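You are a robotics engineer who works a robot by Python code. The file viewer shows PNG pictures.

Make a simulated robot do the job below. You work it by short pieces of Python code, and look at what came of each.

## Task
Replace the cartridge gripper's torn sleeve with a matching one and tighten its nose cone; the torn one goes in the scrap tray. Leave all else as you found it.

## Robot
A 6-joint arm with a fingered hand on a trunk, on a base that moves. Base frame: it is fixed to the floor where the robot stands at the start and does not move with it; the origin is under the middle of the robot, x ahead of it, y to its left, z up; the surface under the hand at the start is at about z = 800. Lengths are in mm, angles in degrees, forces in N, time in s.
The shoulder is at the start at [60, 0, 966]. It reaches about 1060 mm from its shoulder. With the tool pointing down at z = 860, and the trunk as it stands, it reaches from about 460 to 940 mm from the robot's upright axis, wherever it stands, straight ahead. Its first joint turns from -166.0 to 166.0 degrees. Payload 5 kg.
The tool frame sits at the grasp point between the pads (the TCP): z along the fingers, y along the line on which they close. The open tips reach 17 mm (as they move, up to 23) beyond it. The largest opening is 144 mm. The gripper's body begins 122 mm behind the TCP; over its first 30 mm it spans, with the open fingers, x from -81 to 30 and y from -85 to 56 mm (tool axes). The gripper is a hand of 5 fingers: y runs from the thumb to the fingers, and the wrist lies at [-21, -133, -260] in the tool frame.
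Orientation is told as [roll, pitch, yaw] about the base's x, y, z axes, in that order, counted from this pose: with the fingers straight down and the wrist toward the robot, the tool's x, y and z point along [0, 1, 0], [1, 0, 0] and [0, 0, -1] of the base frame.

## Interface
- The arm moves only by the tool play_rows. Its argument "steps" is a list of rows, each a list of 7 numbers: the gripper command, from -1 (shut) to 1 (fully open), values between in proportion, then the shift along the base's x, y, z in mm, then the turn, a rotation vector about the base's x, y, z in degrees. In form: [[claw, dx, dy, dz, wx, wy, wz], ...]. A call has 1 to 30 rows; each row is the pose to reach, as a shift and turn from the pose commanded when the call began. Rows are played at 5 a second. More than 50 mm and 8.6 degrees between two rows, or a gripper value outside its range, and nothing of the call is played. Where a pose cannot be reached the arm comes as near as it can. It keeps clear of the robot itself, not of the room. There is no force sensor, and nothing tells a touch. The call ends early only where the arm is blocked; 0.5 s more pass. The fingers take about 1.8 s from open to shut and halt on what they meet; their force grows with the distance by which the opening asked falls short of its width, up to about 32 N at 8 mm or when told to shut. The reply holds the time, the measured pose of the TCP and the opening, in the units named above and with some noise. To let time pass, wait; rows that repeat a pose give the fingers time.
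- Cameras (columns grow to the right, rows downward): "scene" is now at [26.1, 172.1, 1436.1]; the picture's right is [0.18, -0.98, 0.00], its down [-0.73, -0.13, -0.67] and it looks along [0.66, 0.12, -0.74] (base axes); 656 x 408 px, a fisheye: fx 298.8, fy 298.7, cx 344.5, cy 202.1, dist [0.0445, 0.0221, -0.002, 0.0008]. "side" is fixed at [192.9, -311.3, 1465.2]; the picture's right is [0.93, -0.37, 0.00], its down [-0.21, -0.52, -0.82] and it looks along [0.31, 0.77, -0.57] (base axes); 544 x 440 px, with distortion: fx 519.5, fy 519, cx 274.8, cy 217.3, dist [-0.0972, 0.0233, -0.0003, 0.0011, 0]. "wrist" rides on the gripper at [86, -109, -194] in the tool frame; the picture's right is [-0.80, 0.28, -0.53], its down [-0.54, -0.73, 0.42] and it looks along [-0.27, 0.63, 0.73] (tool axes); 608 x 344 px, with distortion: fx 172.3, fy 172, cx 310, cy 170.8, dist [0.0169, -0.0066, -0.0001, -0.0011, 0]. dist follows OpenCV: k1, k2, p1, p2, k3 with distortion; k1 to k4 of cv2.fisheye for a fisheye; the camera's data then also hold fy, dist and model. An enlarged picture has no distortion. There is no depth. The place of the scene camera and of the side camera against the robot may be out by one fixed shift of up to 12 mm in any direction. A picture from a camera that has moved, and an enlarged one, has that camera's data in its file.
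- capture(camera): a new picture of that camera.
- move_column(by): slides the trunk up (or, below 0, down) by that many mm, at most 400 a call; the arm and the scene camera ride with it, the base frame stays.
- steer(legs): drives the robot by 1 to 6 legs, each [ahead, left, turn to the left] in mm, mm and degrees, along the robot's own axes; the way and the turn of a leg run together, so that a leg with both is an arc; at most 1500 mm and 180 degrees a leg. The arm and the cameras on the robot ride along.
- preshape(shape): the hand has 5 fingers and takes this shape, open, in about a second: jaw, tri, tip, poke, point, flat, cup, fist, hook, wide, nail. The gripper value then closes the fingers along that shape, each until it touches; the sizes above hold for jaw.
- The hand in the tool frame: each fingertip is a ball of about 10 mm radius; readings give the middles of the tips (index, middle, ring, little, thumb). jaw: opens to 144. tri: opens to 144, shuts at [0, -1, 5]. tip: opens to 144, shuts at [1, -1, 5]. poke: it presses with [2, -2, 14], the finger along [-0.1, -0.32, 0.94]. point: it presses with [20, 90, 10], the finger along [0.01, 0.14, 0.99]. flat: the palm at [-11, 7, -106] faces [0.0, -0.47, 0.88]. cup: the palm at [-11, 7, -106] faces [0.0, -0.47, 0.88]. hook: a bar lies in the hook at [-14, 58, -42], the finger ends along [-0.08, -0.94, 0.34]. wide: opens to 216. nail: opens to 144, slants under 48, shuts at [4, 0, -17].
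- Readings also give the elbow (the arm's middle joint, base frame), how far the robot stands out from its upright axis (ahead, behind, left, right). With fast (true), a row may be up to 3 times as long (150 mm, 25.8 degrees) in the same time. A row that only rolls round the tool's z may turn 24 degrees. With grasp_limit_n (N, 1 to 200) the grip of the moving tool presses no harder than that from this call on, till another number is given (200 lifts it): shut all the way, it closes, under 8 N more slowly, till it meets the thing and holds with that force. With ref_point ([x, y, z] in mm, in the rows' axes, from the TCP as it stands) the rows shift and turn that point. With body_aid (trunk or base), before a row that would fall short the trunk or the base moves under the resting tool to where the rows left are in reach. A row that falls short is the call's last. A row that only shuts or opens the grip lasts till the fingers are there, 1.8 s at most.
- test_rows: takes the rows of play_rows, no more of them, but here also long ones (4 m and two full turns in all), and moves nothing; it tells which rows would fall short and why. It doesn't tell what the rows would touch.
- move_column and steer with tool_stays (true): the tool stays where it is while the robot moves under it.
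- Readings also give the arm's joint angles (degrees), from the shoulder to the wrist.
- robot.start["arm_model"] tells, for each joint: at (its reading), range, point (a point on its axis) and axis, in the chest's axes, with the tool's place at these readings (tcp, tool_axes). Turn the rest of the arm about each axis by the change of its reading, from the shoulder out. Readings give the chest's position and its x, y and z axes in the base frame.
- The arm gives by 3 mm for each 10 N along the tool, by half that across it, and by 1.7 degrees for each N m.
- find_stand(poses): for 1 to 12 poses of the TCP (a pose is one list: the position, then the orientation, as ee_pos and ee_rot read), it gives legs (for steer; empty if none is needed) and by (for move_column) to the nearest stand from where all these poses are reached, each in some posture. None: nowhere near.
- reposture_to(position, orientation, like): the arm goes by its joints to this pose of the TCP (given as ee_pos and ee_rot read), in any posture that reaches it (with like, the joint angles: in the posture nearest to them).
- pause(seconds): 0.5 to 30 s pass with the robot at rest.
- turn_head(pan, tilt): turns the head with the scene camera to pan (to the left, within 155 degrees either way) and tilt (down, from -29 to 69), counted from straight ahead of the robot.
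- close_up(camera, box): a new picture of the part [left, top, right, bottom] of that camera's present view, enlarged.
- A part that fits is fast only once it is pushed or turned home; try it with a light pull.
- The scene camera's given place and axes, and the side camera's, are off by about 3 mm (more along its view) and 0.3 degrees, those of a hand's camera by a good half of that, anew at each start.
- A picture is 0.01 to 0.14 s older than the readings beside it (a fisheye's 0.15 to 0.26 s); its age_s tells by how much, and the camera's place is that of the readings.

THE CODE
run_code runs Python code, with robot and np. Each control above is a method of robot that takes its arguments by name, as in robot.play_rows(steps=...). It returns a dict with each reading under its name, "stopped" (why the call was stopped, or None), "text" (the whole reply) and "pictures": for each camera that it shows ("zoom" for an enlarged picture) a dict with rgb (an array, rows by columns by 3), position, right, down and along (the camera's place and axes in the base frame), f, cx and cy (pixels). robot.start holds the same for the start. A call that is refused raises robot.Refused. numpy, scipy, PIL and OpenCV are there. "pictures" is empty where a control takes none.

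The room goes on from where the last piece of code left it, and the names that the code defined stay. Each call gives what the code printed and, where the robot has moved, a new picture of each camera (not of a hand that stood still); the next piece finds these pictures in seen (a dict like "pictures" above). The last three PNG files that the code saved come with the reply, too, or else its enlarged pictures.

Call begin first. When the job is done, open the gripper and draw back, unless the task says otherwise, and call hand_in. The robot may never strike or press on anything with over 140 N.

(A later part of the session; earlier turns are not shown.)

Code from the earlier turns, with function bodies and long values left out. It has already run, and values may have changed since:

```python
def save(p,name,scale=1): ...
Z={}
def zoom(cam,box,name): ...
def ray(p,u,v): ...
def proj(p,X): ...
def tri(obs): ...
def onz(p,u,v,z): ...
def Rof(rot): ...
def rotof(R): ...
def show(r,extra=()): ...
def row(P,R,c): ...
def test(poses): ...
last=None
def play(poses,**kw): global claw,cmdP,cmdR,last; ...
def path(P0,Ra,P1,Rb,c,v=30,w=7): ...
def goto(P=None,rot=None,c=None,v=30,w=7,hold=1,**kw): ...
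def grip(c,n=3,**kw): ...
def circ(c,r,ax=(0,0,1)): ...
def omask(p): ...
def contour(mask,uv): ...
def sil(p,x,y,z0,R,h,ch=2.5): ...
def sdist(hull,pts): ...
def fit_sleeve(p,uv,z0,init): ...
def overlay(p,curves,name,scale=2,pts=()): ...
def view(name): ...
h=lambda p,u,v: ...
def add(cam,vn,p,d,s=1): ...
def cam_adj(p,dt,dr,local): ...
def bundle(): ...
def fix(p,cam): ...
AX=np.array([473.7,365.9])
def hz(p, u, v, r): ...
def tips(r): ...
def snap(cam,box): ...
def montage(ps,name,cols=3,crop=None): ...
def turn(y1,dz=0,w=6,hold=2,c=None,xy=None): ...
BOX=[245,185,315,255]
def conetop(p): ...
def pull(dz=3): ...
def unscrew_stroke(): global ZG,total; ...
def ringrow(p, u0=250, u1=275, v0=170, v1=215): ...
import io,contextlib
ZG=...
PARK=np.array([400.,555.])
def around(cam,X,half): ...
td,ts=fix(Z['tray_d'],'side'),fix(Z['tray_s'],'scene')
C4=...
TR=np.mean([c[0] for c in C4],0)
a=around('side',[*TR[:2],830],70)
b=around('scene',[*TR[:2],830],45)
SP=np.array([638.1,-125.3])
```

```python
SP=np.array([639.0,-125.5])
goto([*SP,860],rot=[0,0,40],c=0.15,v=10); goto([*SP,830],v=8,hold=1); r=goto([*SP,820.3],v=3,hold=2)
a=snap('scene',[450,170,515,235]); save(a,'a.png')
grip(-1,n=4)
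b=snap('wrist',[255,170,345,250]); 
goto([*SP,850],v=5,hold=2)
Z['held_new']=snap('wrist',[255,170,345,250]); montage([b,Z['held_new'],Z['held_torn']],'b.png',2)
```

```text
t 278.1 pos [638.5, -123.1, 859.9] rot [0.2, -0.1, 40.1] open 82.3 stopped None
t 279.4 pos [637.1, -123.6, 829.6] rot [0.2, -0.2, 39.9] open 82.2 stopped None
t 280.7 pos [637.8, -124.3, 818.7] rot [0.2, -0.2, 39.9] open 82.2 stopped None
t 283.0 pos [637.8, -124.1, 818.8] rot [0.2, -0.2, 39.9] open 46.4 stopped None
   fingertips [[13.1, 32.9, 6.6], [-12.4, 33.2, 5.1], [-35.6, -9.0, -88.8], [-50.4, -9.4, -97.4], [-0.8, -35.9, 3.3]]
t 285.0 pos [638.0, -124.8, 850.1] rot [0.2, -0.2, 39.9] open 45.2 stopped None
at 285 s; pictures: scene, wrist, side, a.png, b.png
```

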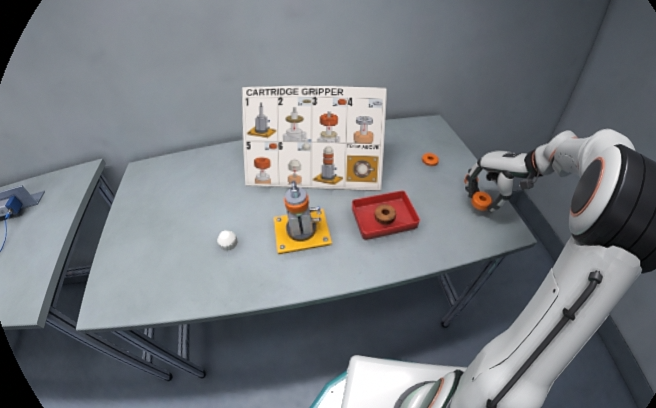

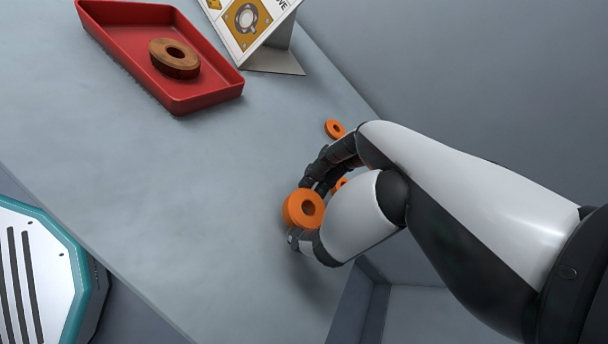

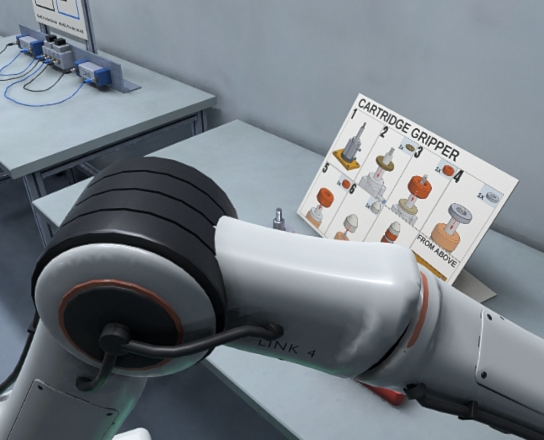

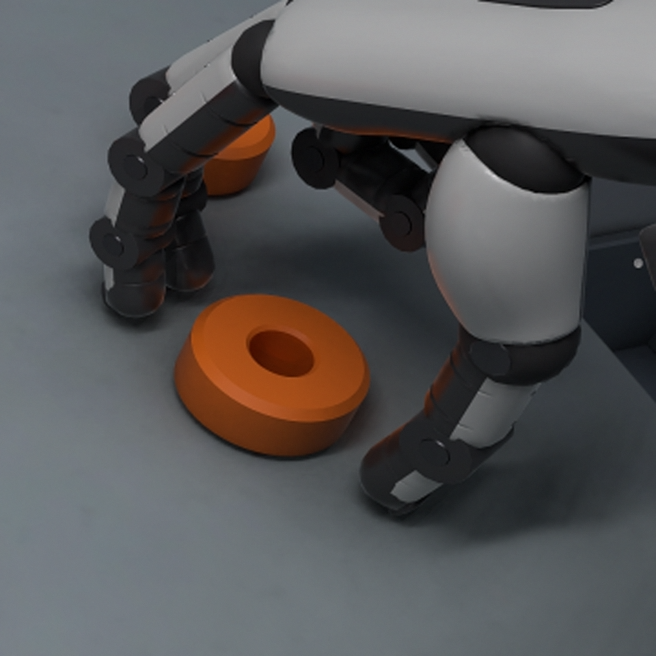

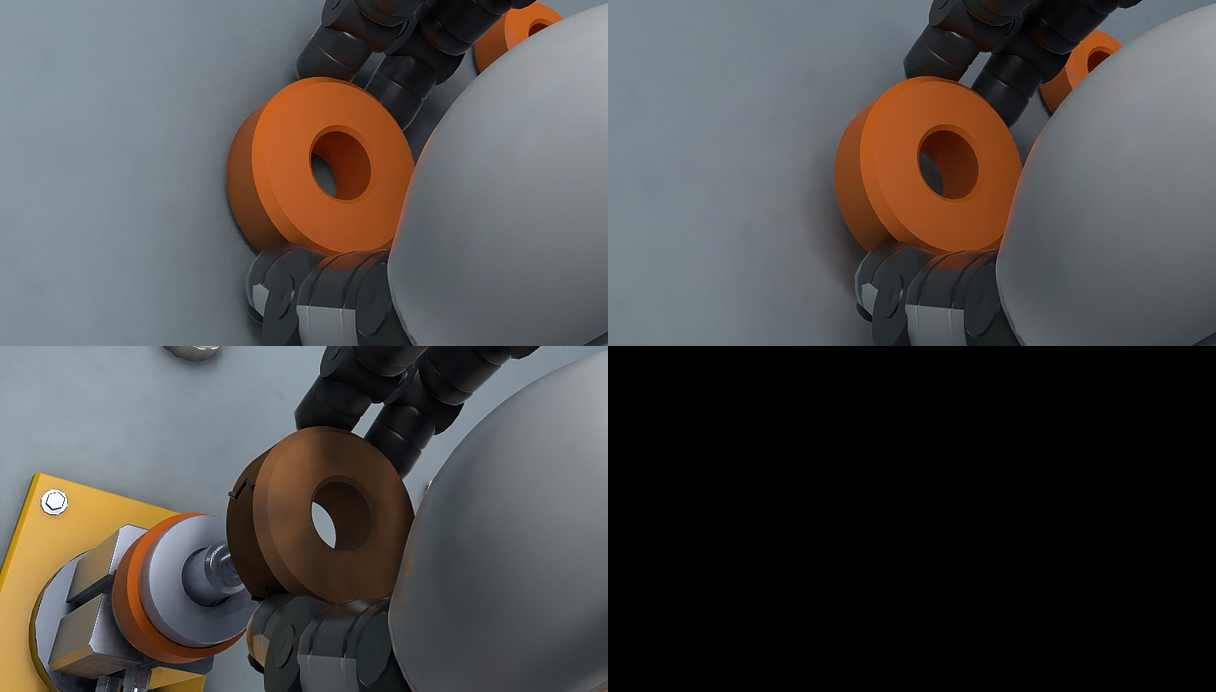

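```python
goto([600,-100,1050],v=20); goto([*AX,1050],rot=[0,0,100],v=20,w=5); goto([*AX,1012],v=8,hold=3)
def look(tag):
    d=snap('side',[245,178,315,248]); s=snap('scene',[270,158,320,208]); Z[tag+'d']=d; Z[tag+'s']=s
    return fix(d,'side'),fix(s,'scene')
d,s=look('n1')
zb=last['ee_pos'][2]-17.5
cv=[circ([*AX,zb+24],26.5),circ([*AX,zb+24],11.5),circ([*AX,zb+2.5],29),circ([*AX,946],25),circ([*AX,988],4)]
overlay(d,cv,'a.png'); overlay(s,cv,'b.png')
```

```text
t 287.8 pos [598.3, -96.9, 1051.2] rot [0.2, -0.2, 39.9] open 45.2 stopped None
t 294.0 pos [474.3, 365.3, 1050.4] rot [-0.1, -0.1, 99.9] open 45.1 stopped None
t 295.7 pos [472.2, 366.8, 1012.9] rot [0.0, -0.1, 99.9] open 45.2 stopped None
at 296 s; pictures: scene, wrist, side, a.png, b.png
```

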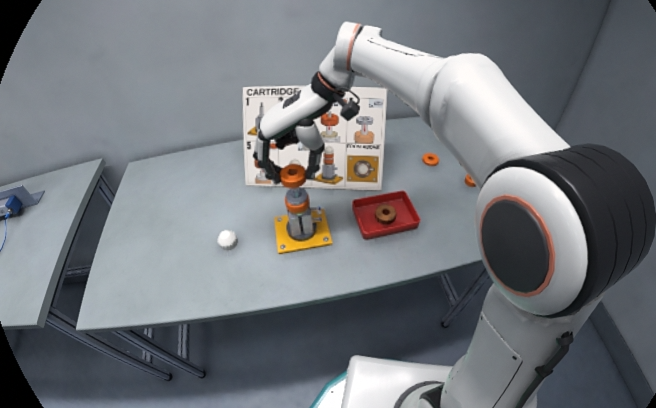

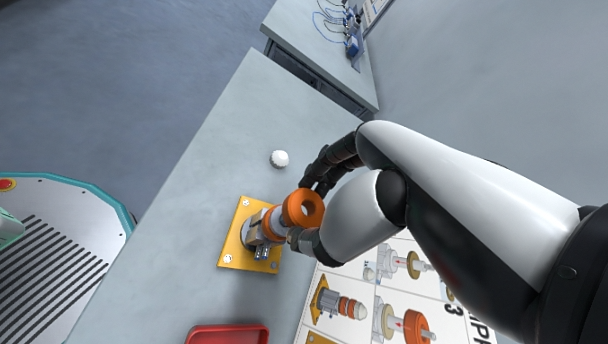

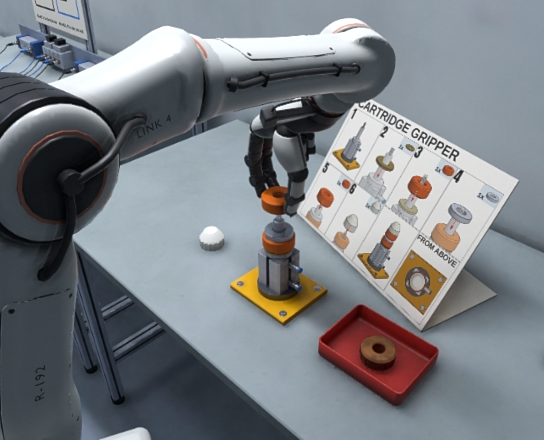

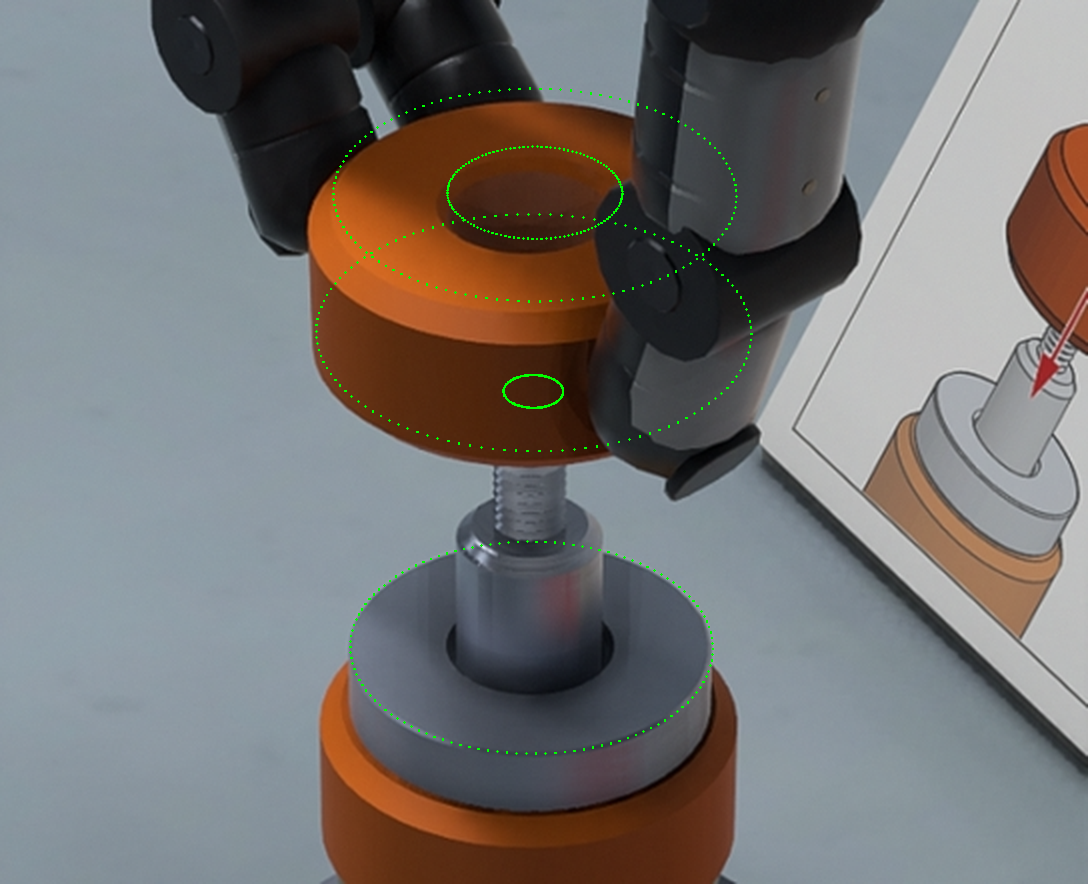

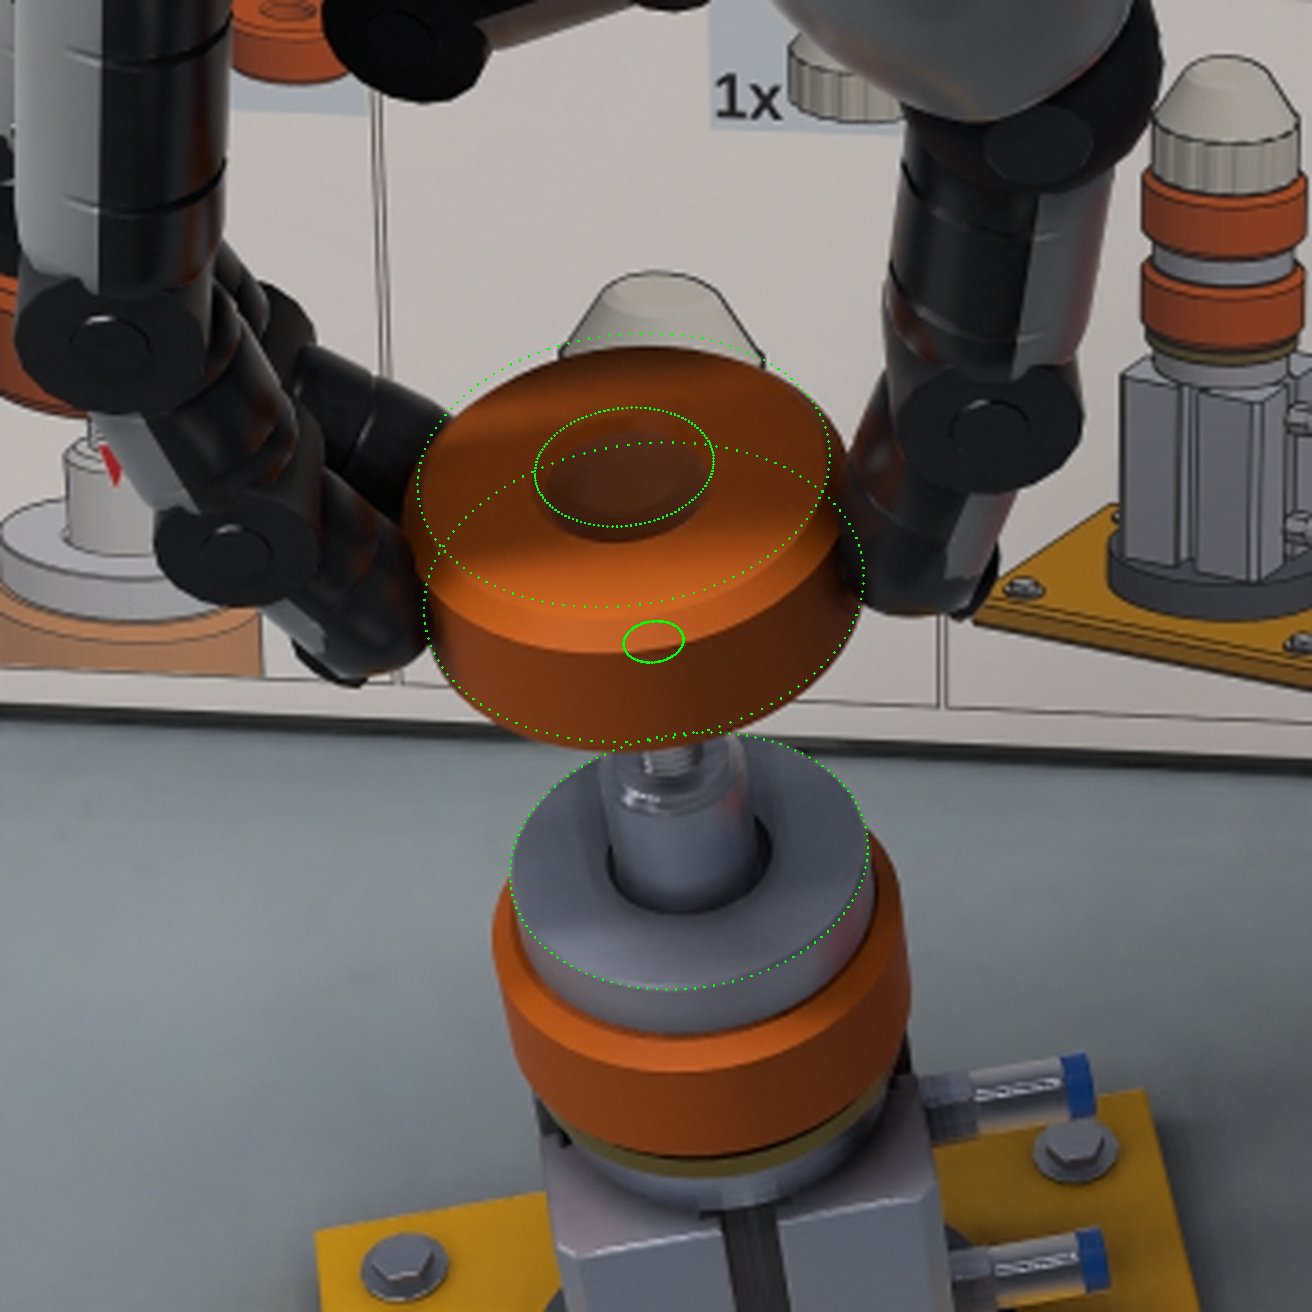

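```python
XY=AX+[0.7,-0.1]
goto([*XY,990],v=4,hold=2)
d,s=look('n2'); S=[d]
for z in (986,983,980,976,972,968):
    r=goto([*XY,z],v=2,hold=2)
    if r['ee_pos'][2]-z>2.2: print('resists'); break
d,s=look('n3'); montage([S[0],d],'a.png',2); save(s,'b.png')
```

```text
t 297.4 pos [474.7, 366.5, 990.1] rot [0.0, -0.1, 99.9] open 45.2 stopped None
t 298.4 pos [473.0, 366.6, 986.8] rot [0.0, -0.1, 99.9] open 44.5 stopped None
t 299.3 pos [473.7, 367.6, 983.1] rot [0.0, -0.1, 99.9] open 44.4 stopped None
t 300.2 pos [473.0, 366.9, 981.8] rot [0.0, -0.1, 99.9] open 44.6 stopped None
t 301.1 pos [473.0, 366.6, 976.8] rot [0.2, 0.0, 99.9] open 44.6 stopped None
t 302.0 pos [473.8, 365.8, 973.2] rot [0.1, 0.0, 99.9] open 44.6 stopped None
t 302.9 pos [473.6, 365.4, 967.1] rot [0.1, 0.0, 99.9] open 44.6 stopped None
at 303 s; pictures: scene, wrist, side, a.png, b.png
```

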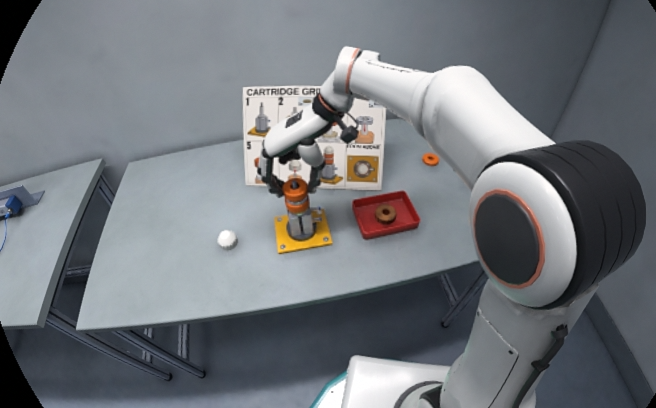

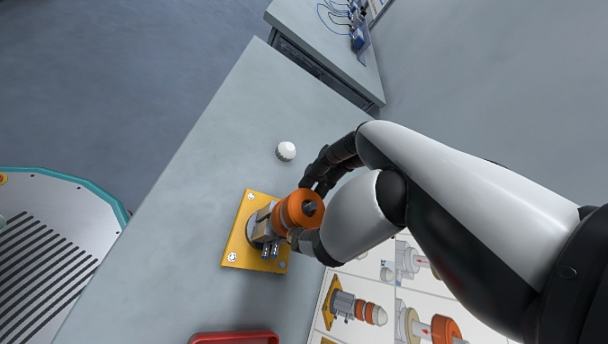

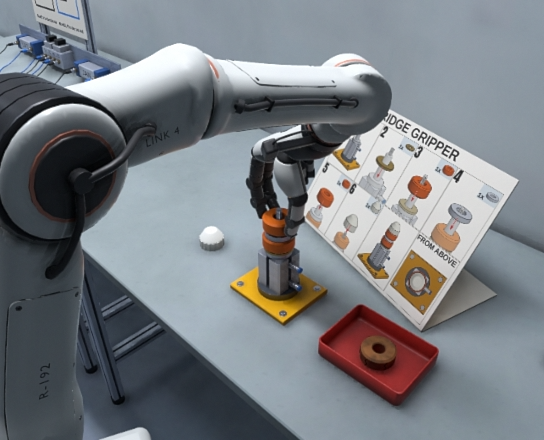

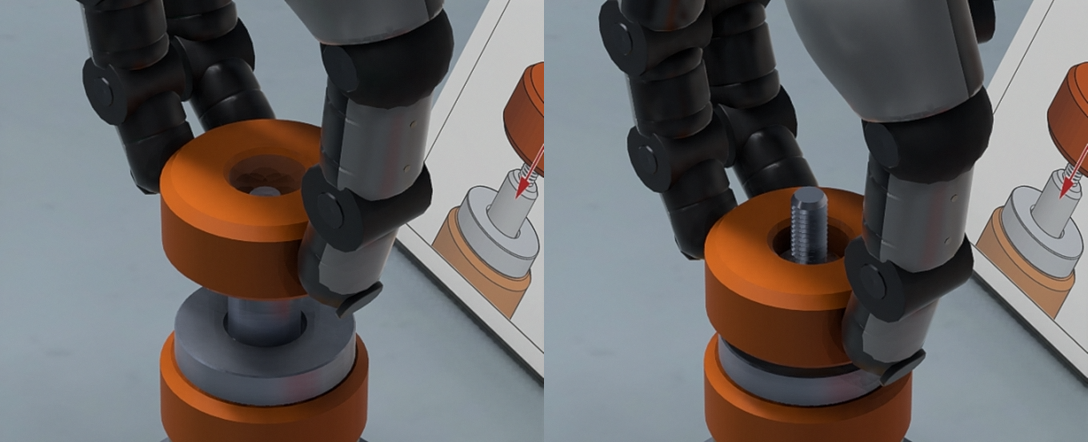

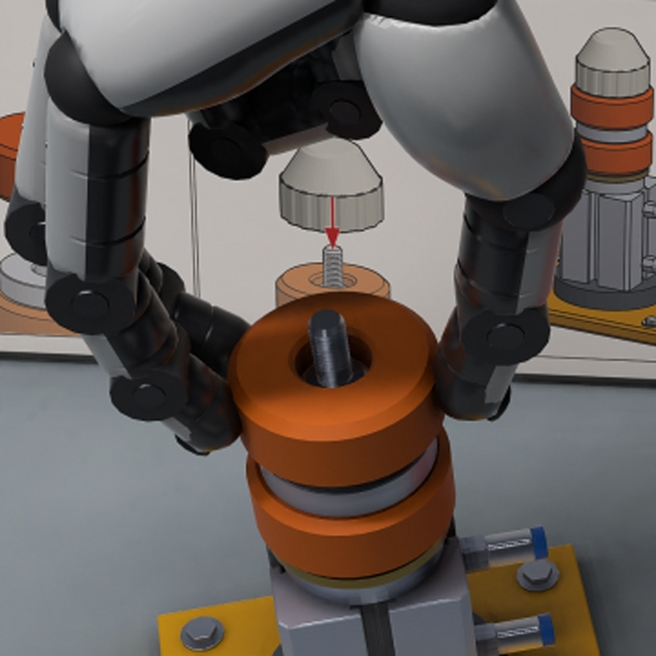

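```python
for z in (966,964.5,963,961.5,960):
    r=goto([*XY,z],v=2,hold=2)
    if r['ee_pos'][2]-z>2.2: print('seated'); break
goto([*XY,964],hold=1); grip(0.15,n=3); goto([*XY,1050],v=10,hold=2)
a=snap('side',[250,195,310,255]); b=snap('scene',[272,165,318,211]); Z['new_on']=a
montage([Z['stud_d'],a],'a.png',2); montage([Z['stud_s'],b],'b.png',2)
```

```text
t 303.6 pos [473.0, 366.3, 966.9] rot [0.1, 0.0, 99.9] open 44.6 stopped None
t 304.3 pos [472.2, 366.2, 965.2] rot [0.1, 0.0, 99.9] open 44.6 stopped None
t 305.0 pos [472.2, 366.2, 965.0] rot [0.1, -0.1, 99.9] open 44.6 stopped None
t 305.7 pos [471.8, 366.3, 964.7] rot [-0.1, 0.0, 100.0] open 45.4 stopped None
seated
t 306.2 pos [471.7, 366.2, 964.9] rot [0.0, 0.1, 100.0] open 45.4 stopped None
t 308.2 pos [472.9, 365.7, 964.0] rot [0.0, 0.1, 99.9] open 83.8 stopped None
   fingertips [[11.6, 51.3, 6.3], [-11.9, 51.6, 6.2], [-35.2, -10.9, -79.3], [-52.8, -11.8, -88.7], [-0.1, -52.6, 3.9]]
t 310.6 pos [473.5, 367.0, 1048.7] rot [-0.1, 0.1, 99.9] open 83.9 stopped None
at 311 s; pictures: scene, wrist, side, a.png, b.png
```

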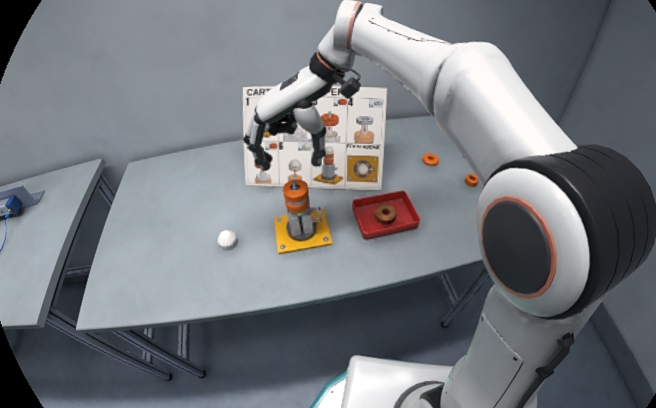

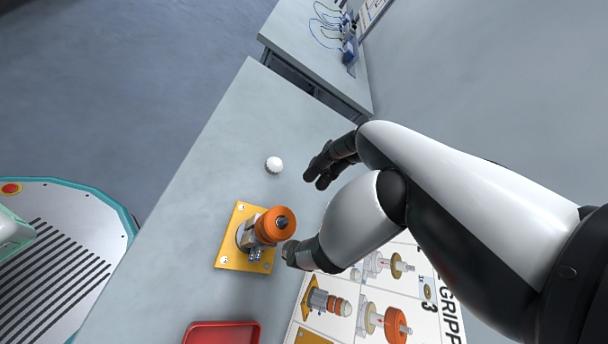

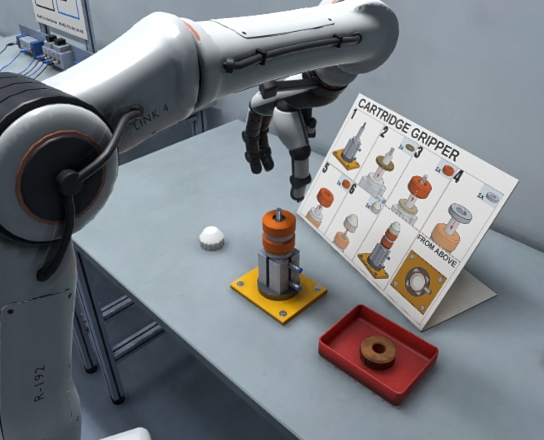

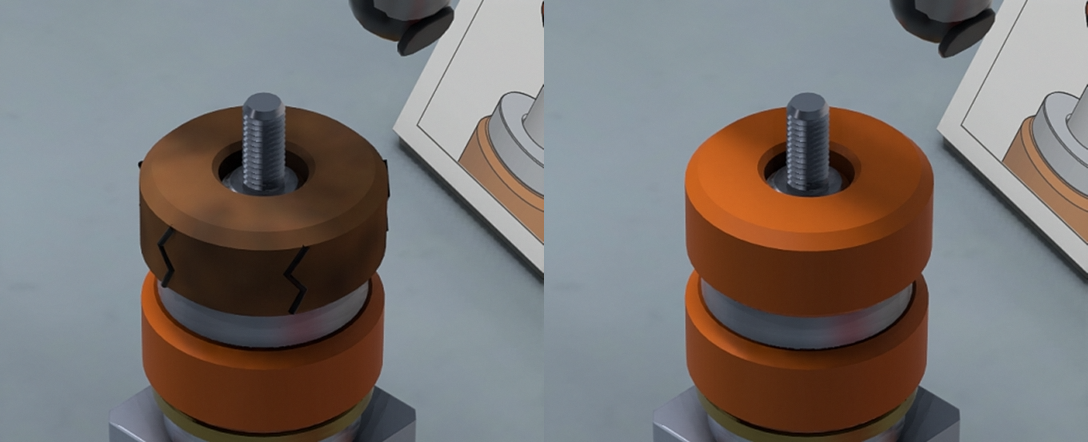

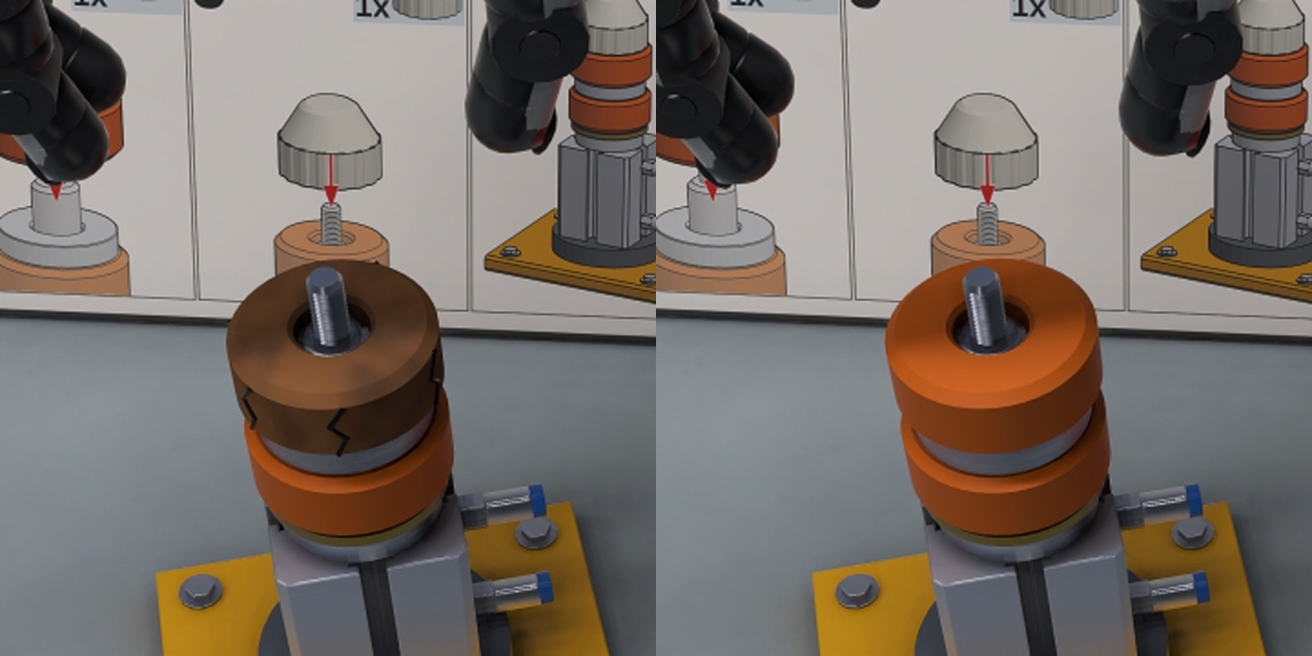

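```python
goto([*PARK,1050],rot=[0,0,60],c=0.2,v=20,w=5); goto([*PARK,880],v=20,hold=2)
a=snap('wrist',[255,170,345,250])
goto([*PARK,830],v=8,hold=0); goto([*PARK,820],v=3,hold=2); grip(-1,n=4); goto([*PARK,850],v=5,hold=1)
b=snap('wrist',[255,170,345,250])
montage([Z['park_w'],a,Z['wcone'],b],'a.png',2)
```

```text
t 313.3 pos [399.1, 555.1, 1050.1] rot [0.0, 0.2, 59.9] open 86.3 stopped None
t 315.7 pos [397.2, 553.9, 881.3] rot [0.0, 0.0, 60.1] open 86.3 stopped None
t 317.3 pos [398.5, 555.7, 831.0] rot [0.0, 0.0, 60.1] open 86.3 stopped None
t 318.6 pos [398.8, 555.5, 820.2] rot [0.0, 0.0, 60.1] open 86.3 stopped None
t 321.4 pos [399.3, 555.5, 820.2] rot [0.1, -0.1, 60.1] open 37.9 stopped None
   fingertips [[13.2, 27.4, 5.5], [-11.7, 29.2, 5.2], [-35.9, -9.5, -89.7], [-52.0, -8.6, -98.0], [0.0, -33.9, 3.7]]
t 323.0 pos [398.1, 554.6, 851.0] rot [0.0, -0.1, 60.1] open 38.1 stopped None
at 323 s; pictures: scene, wrist, side, a.png
```

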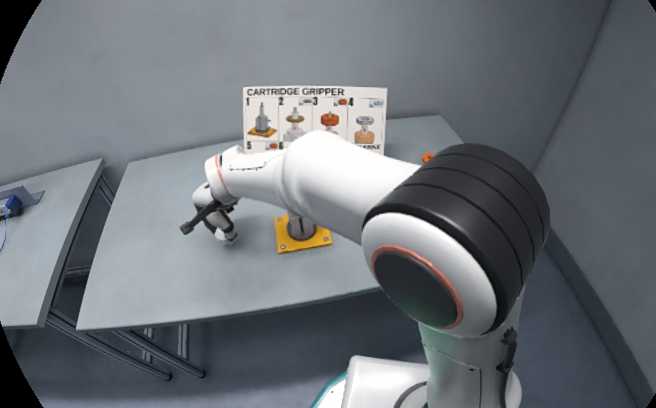

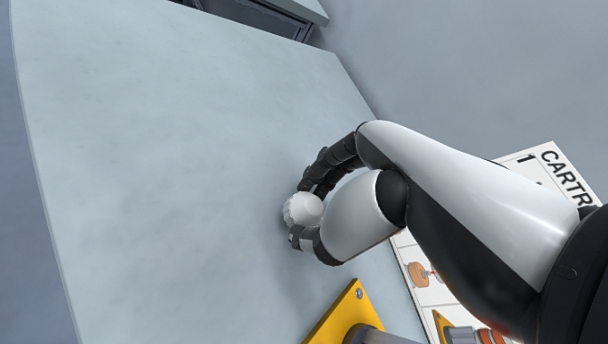

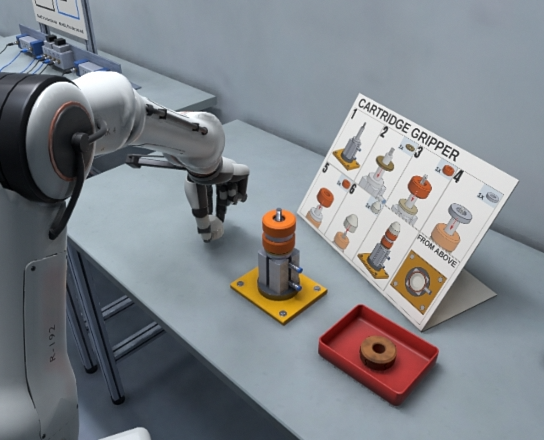

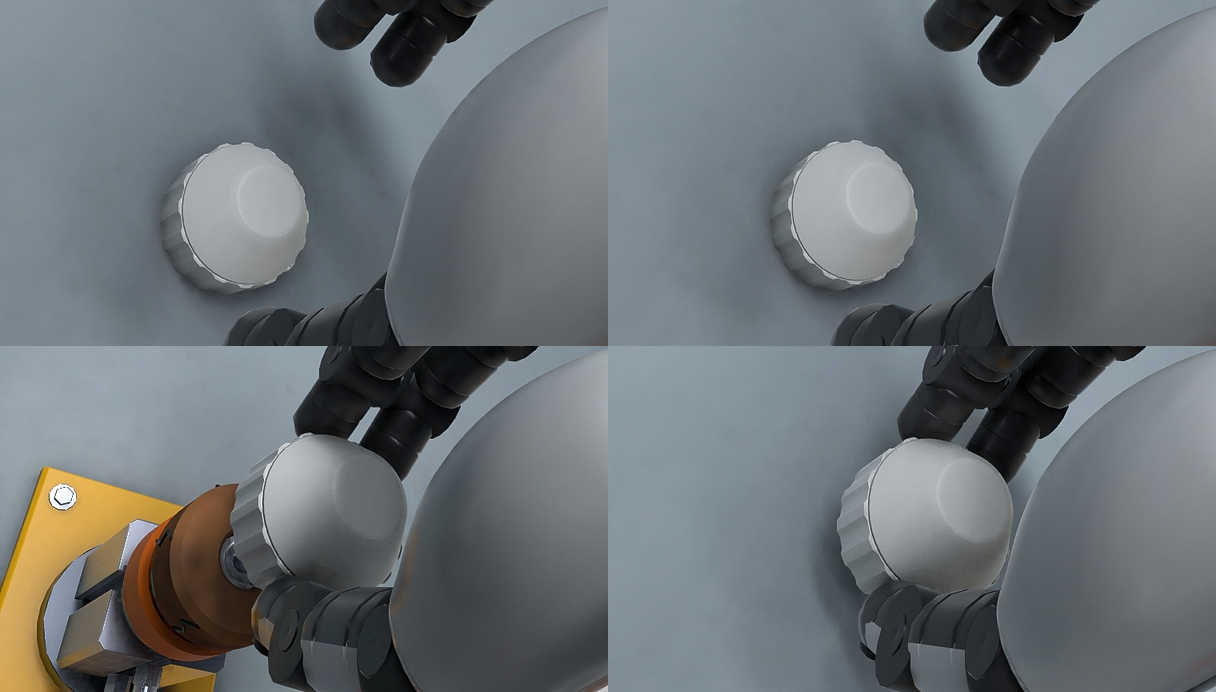

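```python
goto([*PARK,1050],v=20); goto([*XY,1050],rot=[0,0,100],v=20,w=5); goto([*XY,1011],v=6,hold=3)
d,s=look('c1')
zb=last['ee_pos'][2]-18.6
AS=np.array([473.4,366.1])
cv=[circ([*AS,zb+20],25.3),circ([*AS,zb+37.5],12),circ([*AS,zb],26.3),circ([*AS,967.3],29)]
overlay(d,cv,'a.png'); overlay(s,cv,'b.png')
```

```text
t 325.4 pos [398.5, 554.0, 1049.2] rot [0.0, 0.0, 60.1] open 38.1 stopped None
t 328.1 pos [474.4, 367.2, 1048.1] rot [-0.2, -0.1, 99.9] open 36.3 stopped None
t 330.2 pos [474.0, 365.7, 1009.6] rot [-0.2, 0.2, 99.8] open 36.7 stopped None
at 330 s; pictures: scene, wrist, side, a.png, b.png
```

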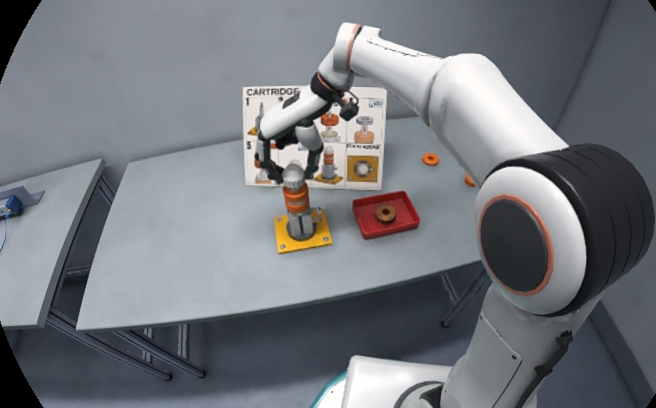

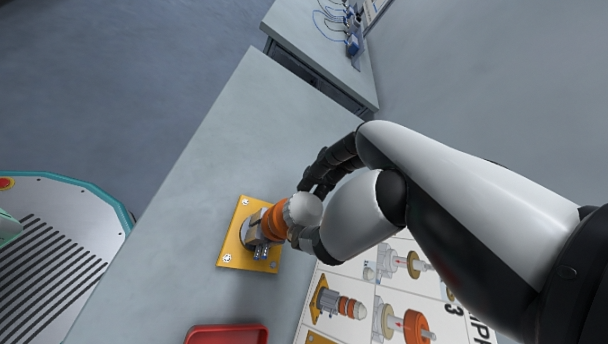

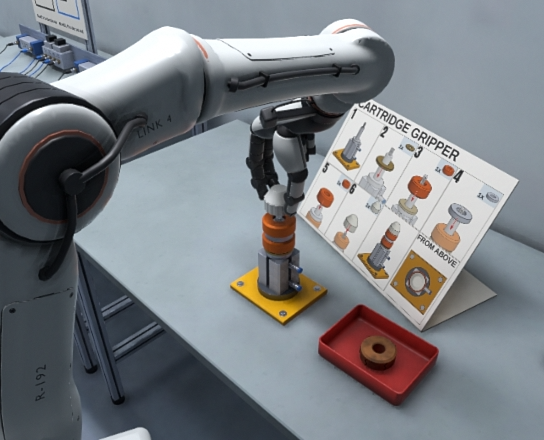

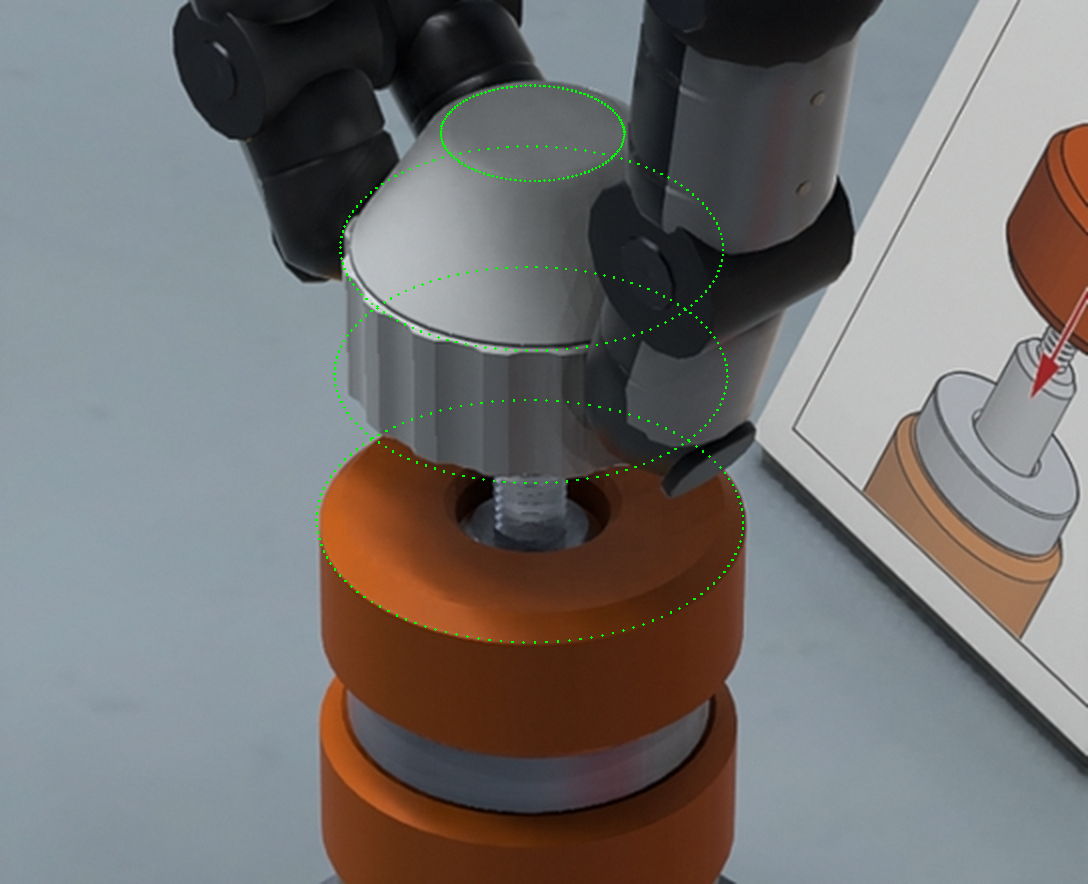

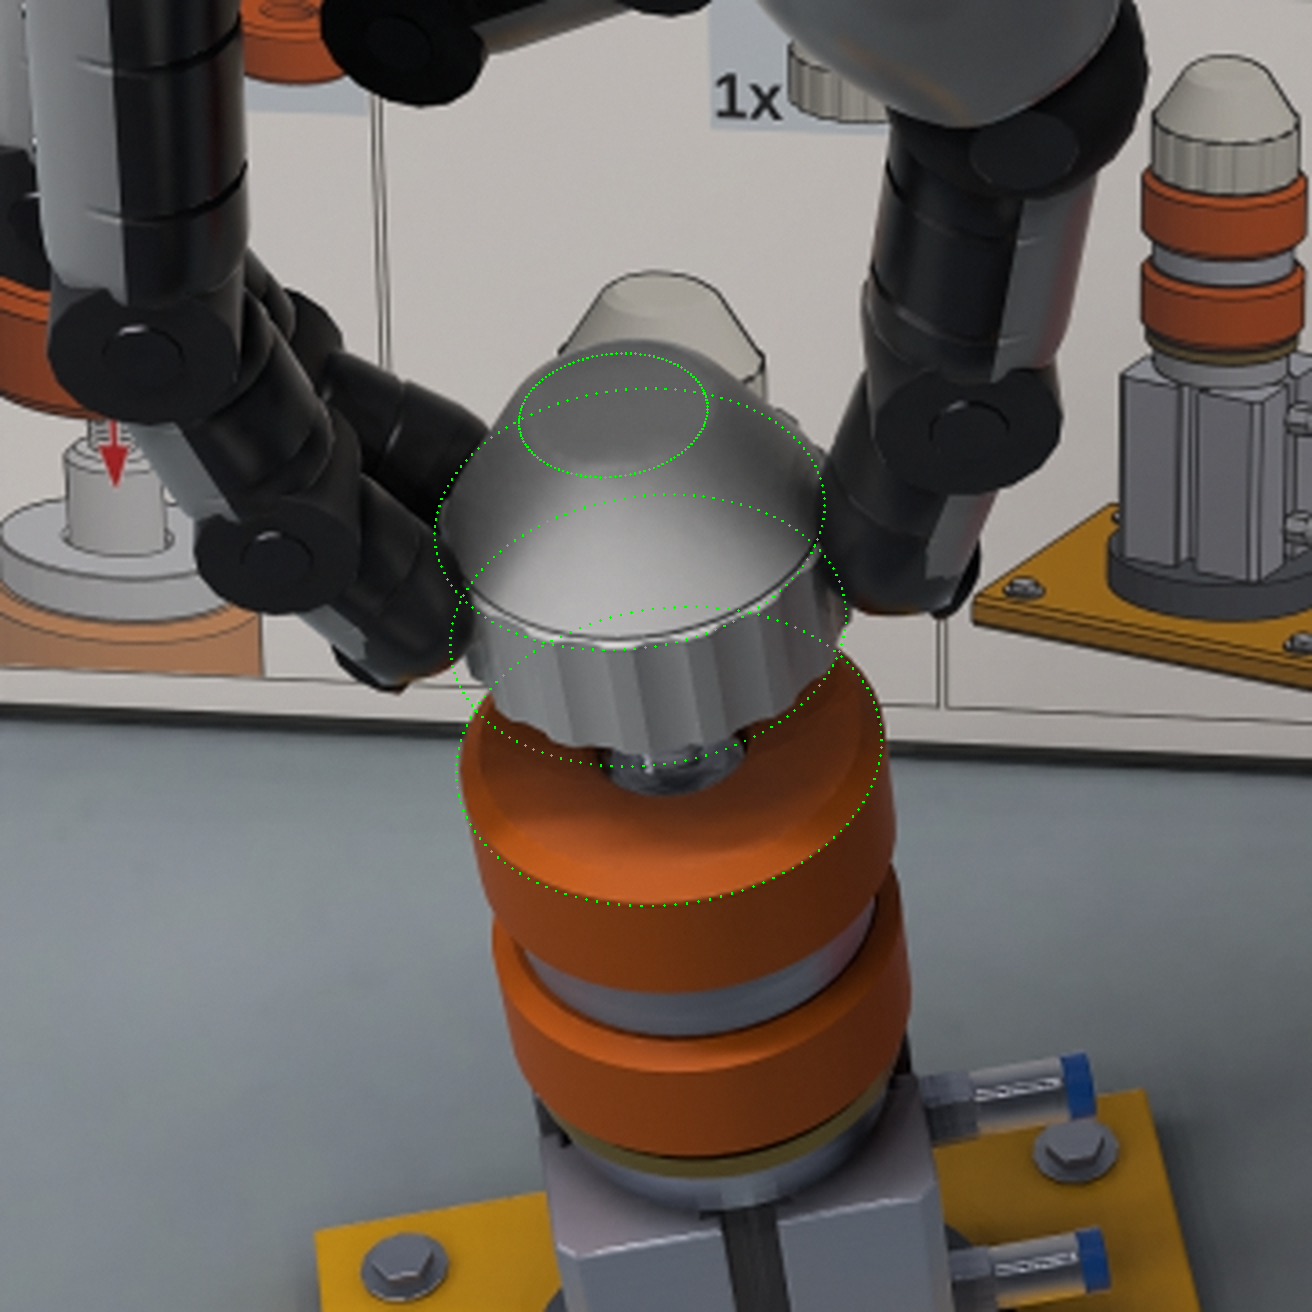

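```python
XY=AX+[0.3,0.2]
for z in (1008,1005,1002,999,997,995.5,994,992.5):
    r=goto([*XY,z],v=2,hold=2); p=snap('side',BOX); print('   ring',round(ringrow(p,v0=110,v1=205),2))
    if r['ee_pos'][2]-z>2.2: print('resists'); break
save(p,'a.png'); save(snap('scene',[270,158,320,208]),'b.png')
```

```text
t 331.1 pos [474.0, 367.4, 1009.3] rot [-0.2, 0.2, 99.8] open 36.7 stopped None
   ring 133.95
t 332.1 pos [472.9, 366.3, 1005.0] rot [-0.2, 0.1, 99.8] open 36.8 stopped None
   ring 146.29
t 333.1 pos [473.0, 367.2, 1003.0] rot [-0.2, 0.1, 99.8] open 36.8 stopped None
   ring 152.95
t 334.0 pos [473.8, 366.2, 998.6] rot [-0.2, 0.2, 99.8] open 36.8 stopped None
   ring 165.98
t 334.7 pos [473.2, 366.7, 997.1] rot [-0.2, 0.2, 99.8] open 37.1 stopped None
   ring 169.83
t 335.4 pos [473.3, 367.2, 995.6] rot [-0.2, -0.1, 99.8] open 37.4 stopped None
   ring 176.72
t 336.1 pos [473.3, 367.1, 995.5] rot [-0.2, -0.2, 99.8] open 37.4 stopped None
   ring 176.77
t 336.8 pos [473.3, 367.0, 995.4] rot [-0.3, -0.2, 99.8] open 37.5 stopped None
   ring 176.8
resists
at 337 s; pictures: scene, wrist, side, a.png, b.png
```

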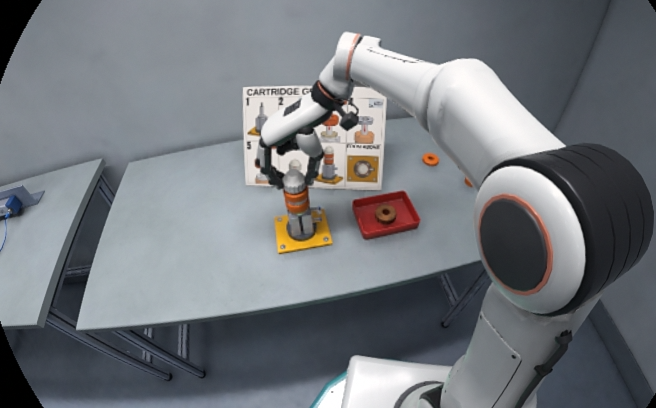

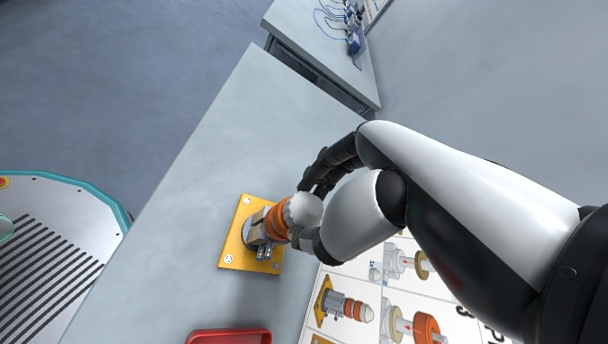

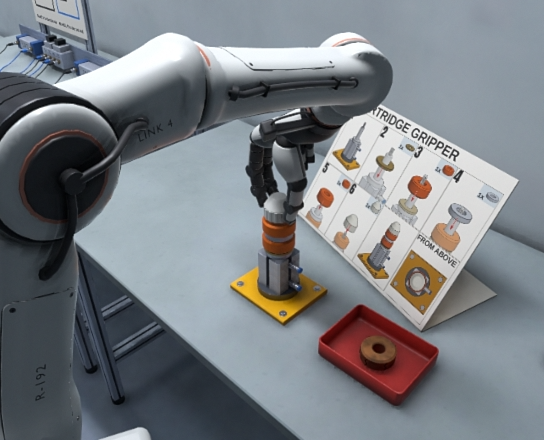

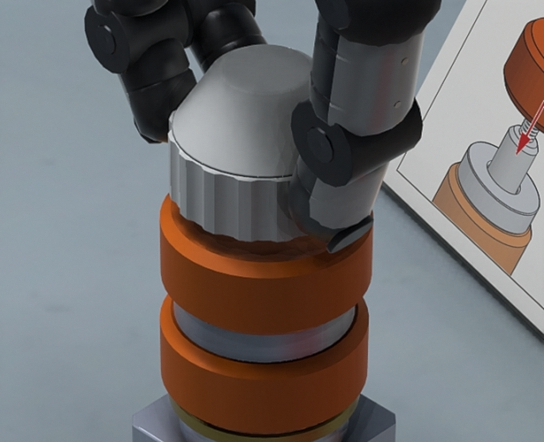

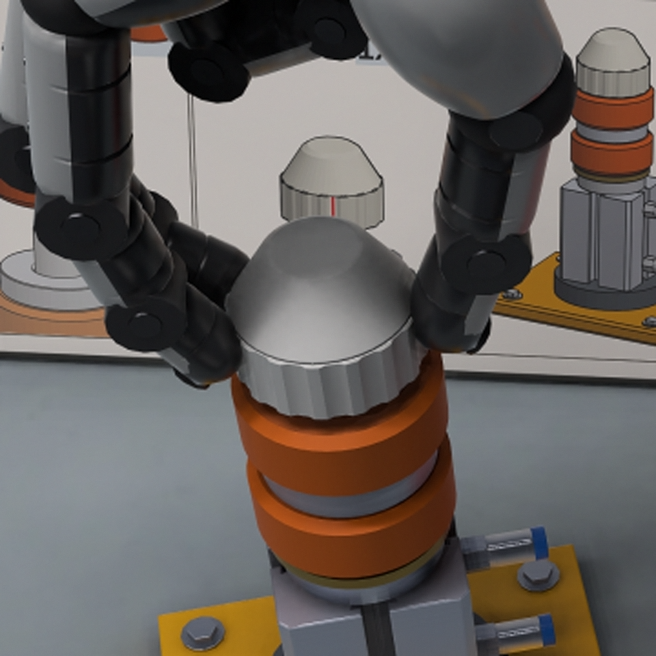

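```python
goto([*XY,993.5],hold=1)
turn(-50,dz=-0.6,w=5); tin=150
z0=last['ee_pos'][2]; a=snap('side',BOX)
goto([*XY,998],v=1.5,hold=2); b=snap('side',BOX); print('tcp rose',last['ee_pos'][2]-z0, ringrow(a,u0=225,u1=250,v0=150,v1=205),ringrow(b,u0=225,u1=250,v0=150,v1=205))
montage([a,b],'a.png',2)
```

```text
t 337.3 pos [473.3, 367.0, 995.4] rot [-0.2, -0.2, 99.8] open 37.4 stopped None
t 344.3 pos [473.5, 365.2, 994.0] rot [0.0, -0.3, -50.0] open 37.4 stopped None
t 345.6 pos [473.5, 365.2, 994.4] rot [-0.2, -0.3, -50.0] open 37.4 stopped None
tcp rose 0.39999999999997726 176.77314814814815 176.89858490566039
at 346 s; pictures: scene, wrist, side, a.png
```

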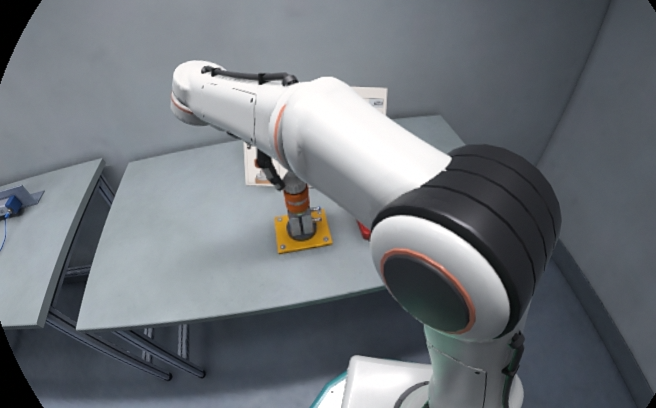

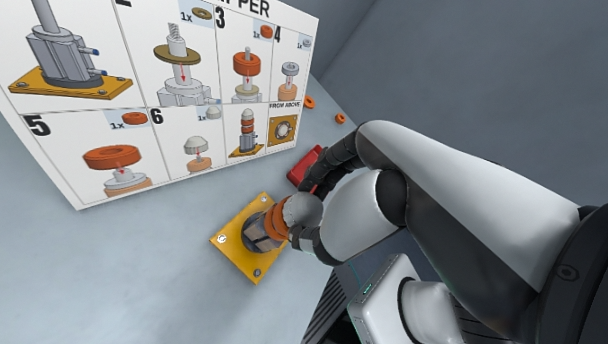

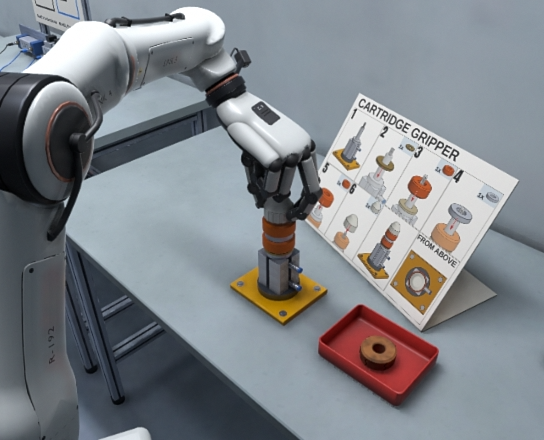

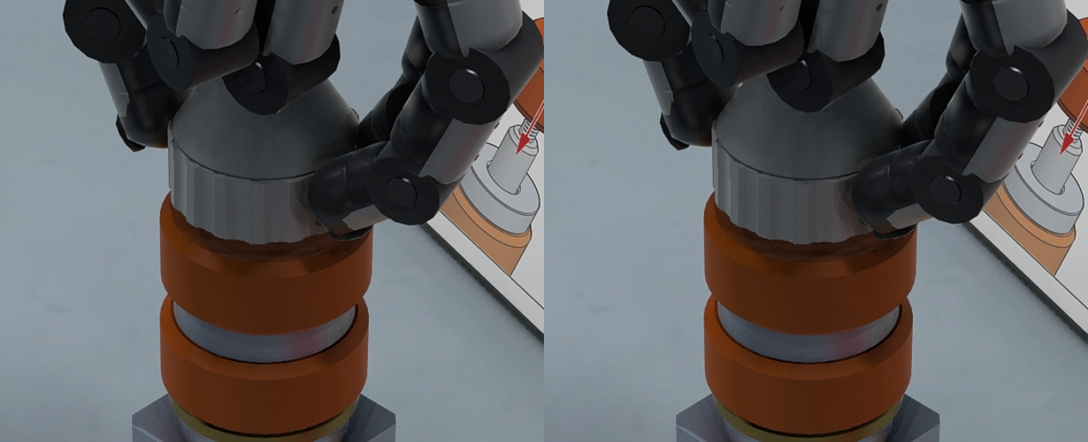

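```python
def release_back():
    global ZG
    goto([*AX,ZG],v=2,hold=1); grip(0.1,n=3); turn(100,w=8,hold=2)
    p=snap('side',BOX); return p,ringrow(p,v0=160,v1=215)
ZG=993.9
with contextlib.redirect_stdout(io.StringIO()): p,rr=release_back()
print(tin,rr)
for k in range(7):
    with contextlib.redirect_stdout(io.StringIO()):
        ZG=988.0+(195.85-rr)/3.2
        goto([*AX,ZG],hold=0); grip(-1,n=4); r=turn(-50,dz=-0.7,w=6); tin+=150; ZG-=0.63
        p,rr2=release_back()
    print(tin,round(rr2,2),r['ee_pos'],r['ee_rot'],r['opening'])
    d=rr2-rr; rr=rr2
    if d<1.3 or rr>192.5: break
save(p,'a.png')
```

```text
150 178.7380239520958
300 180.65 [472.6, 365.9, 992.9] [0.2, -0.2, -50.0] 39.8
450 182.79 [472.0, 365.3, 992.3] [0.0, -0.3, -50.1] 37.7
600 184.7 [472.8, 366.0, 991.2] [-0.1, -0.2, -50.1] 37.1
750 186.71 [473.8, 365.7, 992.3] [0.1, -0.3, -50.2] 38.9
900 188.63 [474.0, 366.1, 990.8] [0.0, -0.3, -50.1] 36.4
1050 190.7 [474.0, 366.3, 990.2] [0.2, -0.1, -50.0] 39.1
1200 192.61 [473.0, 366.1, 990.7] [0.0, -0.2, -50.2] 37.2
at 460 s; pictures: scene, wrist, side, a.png
```

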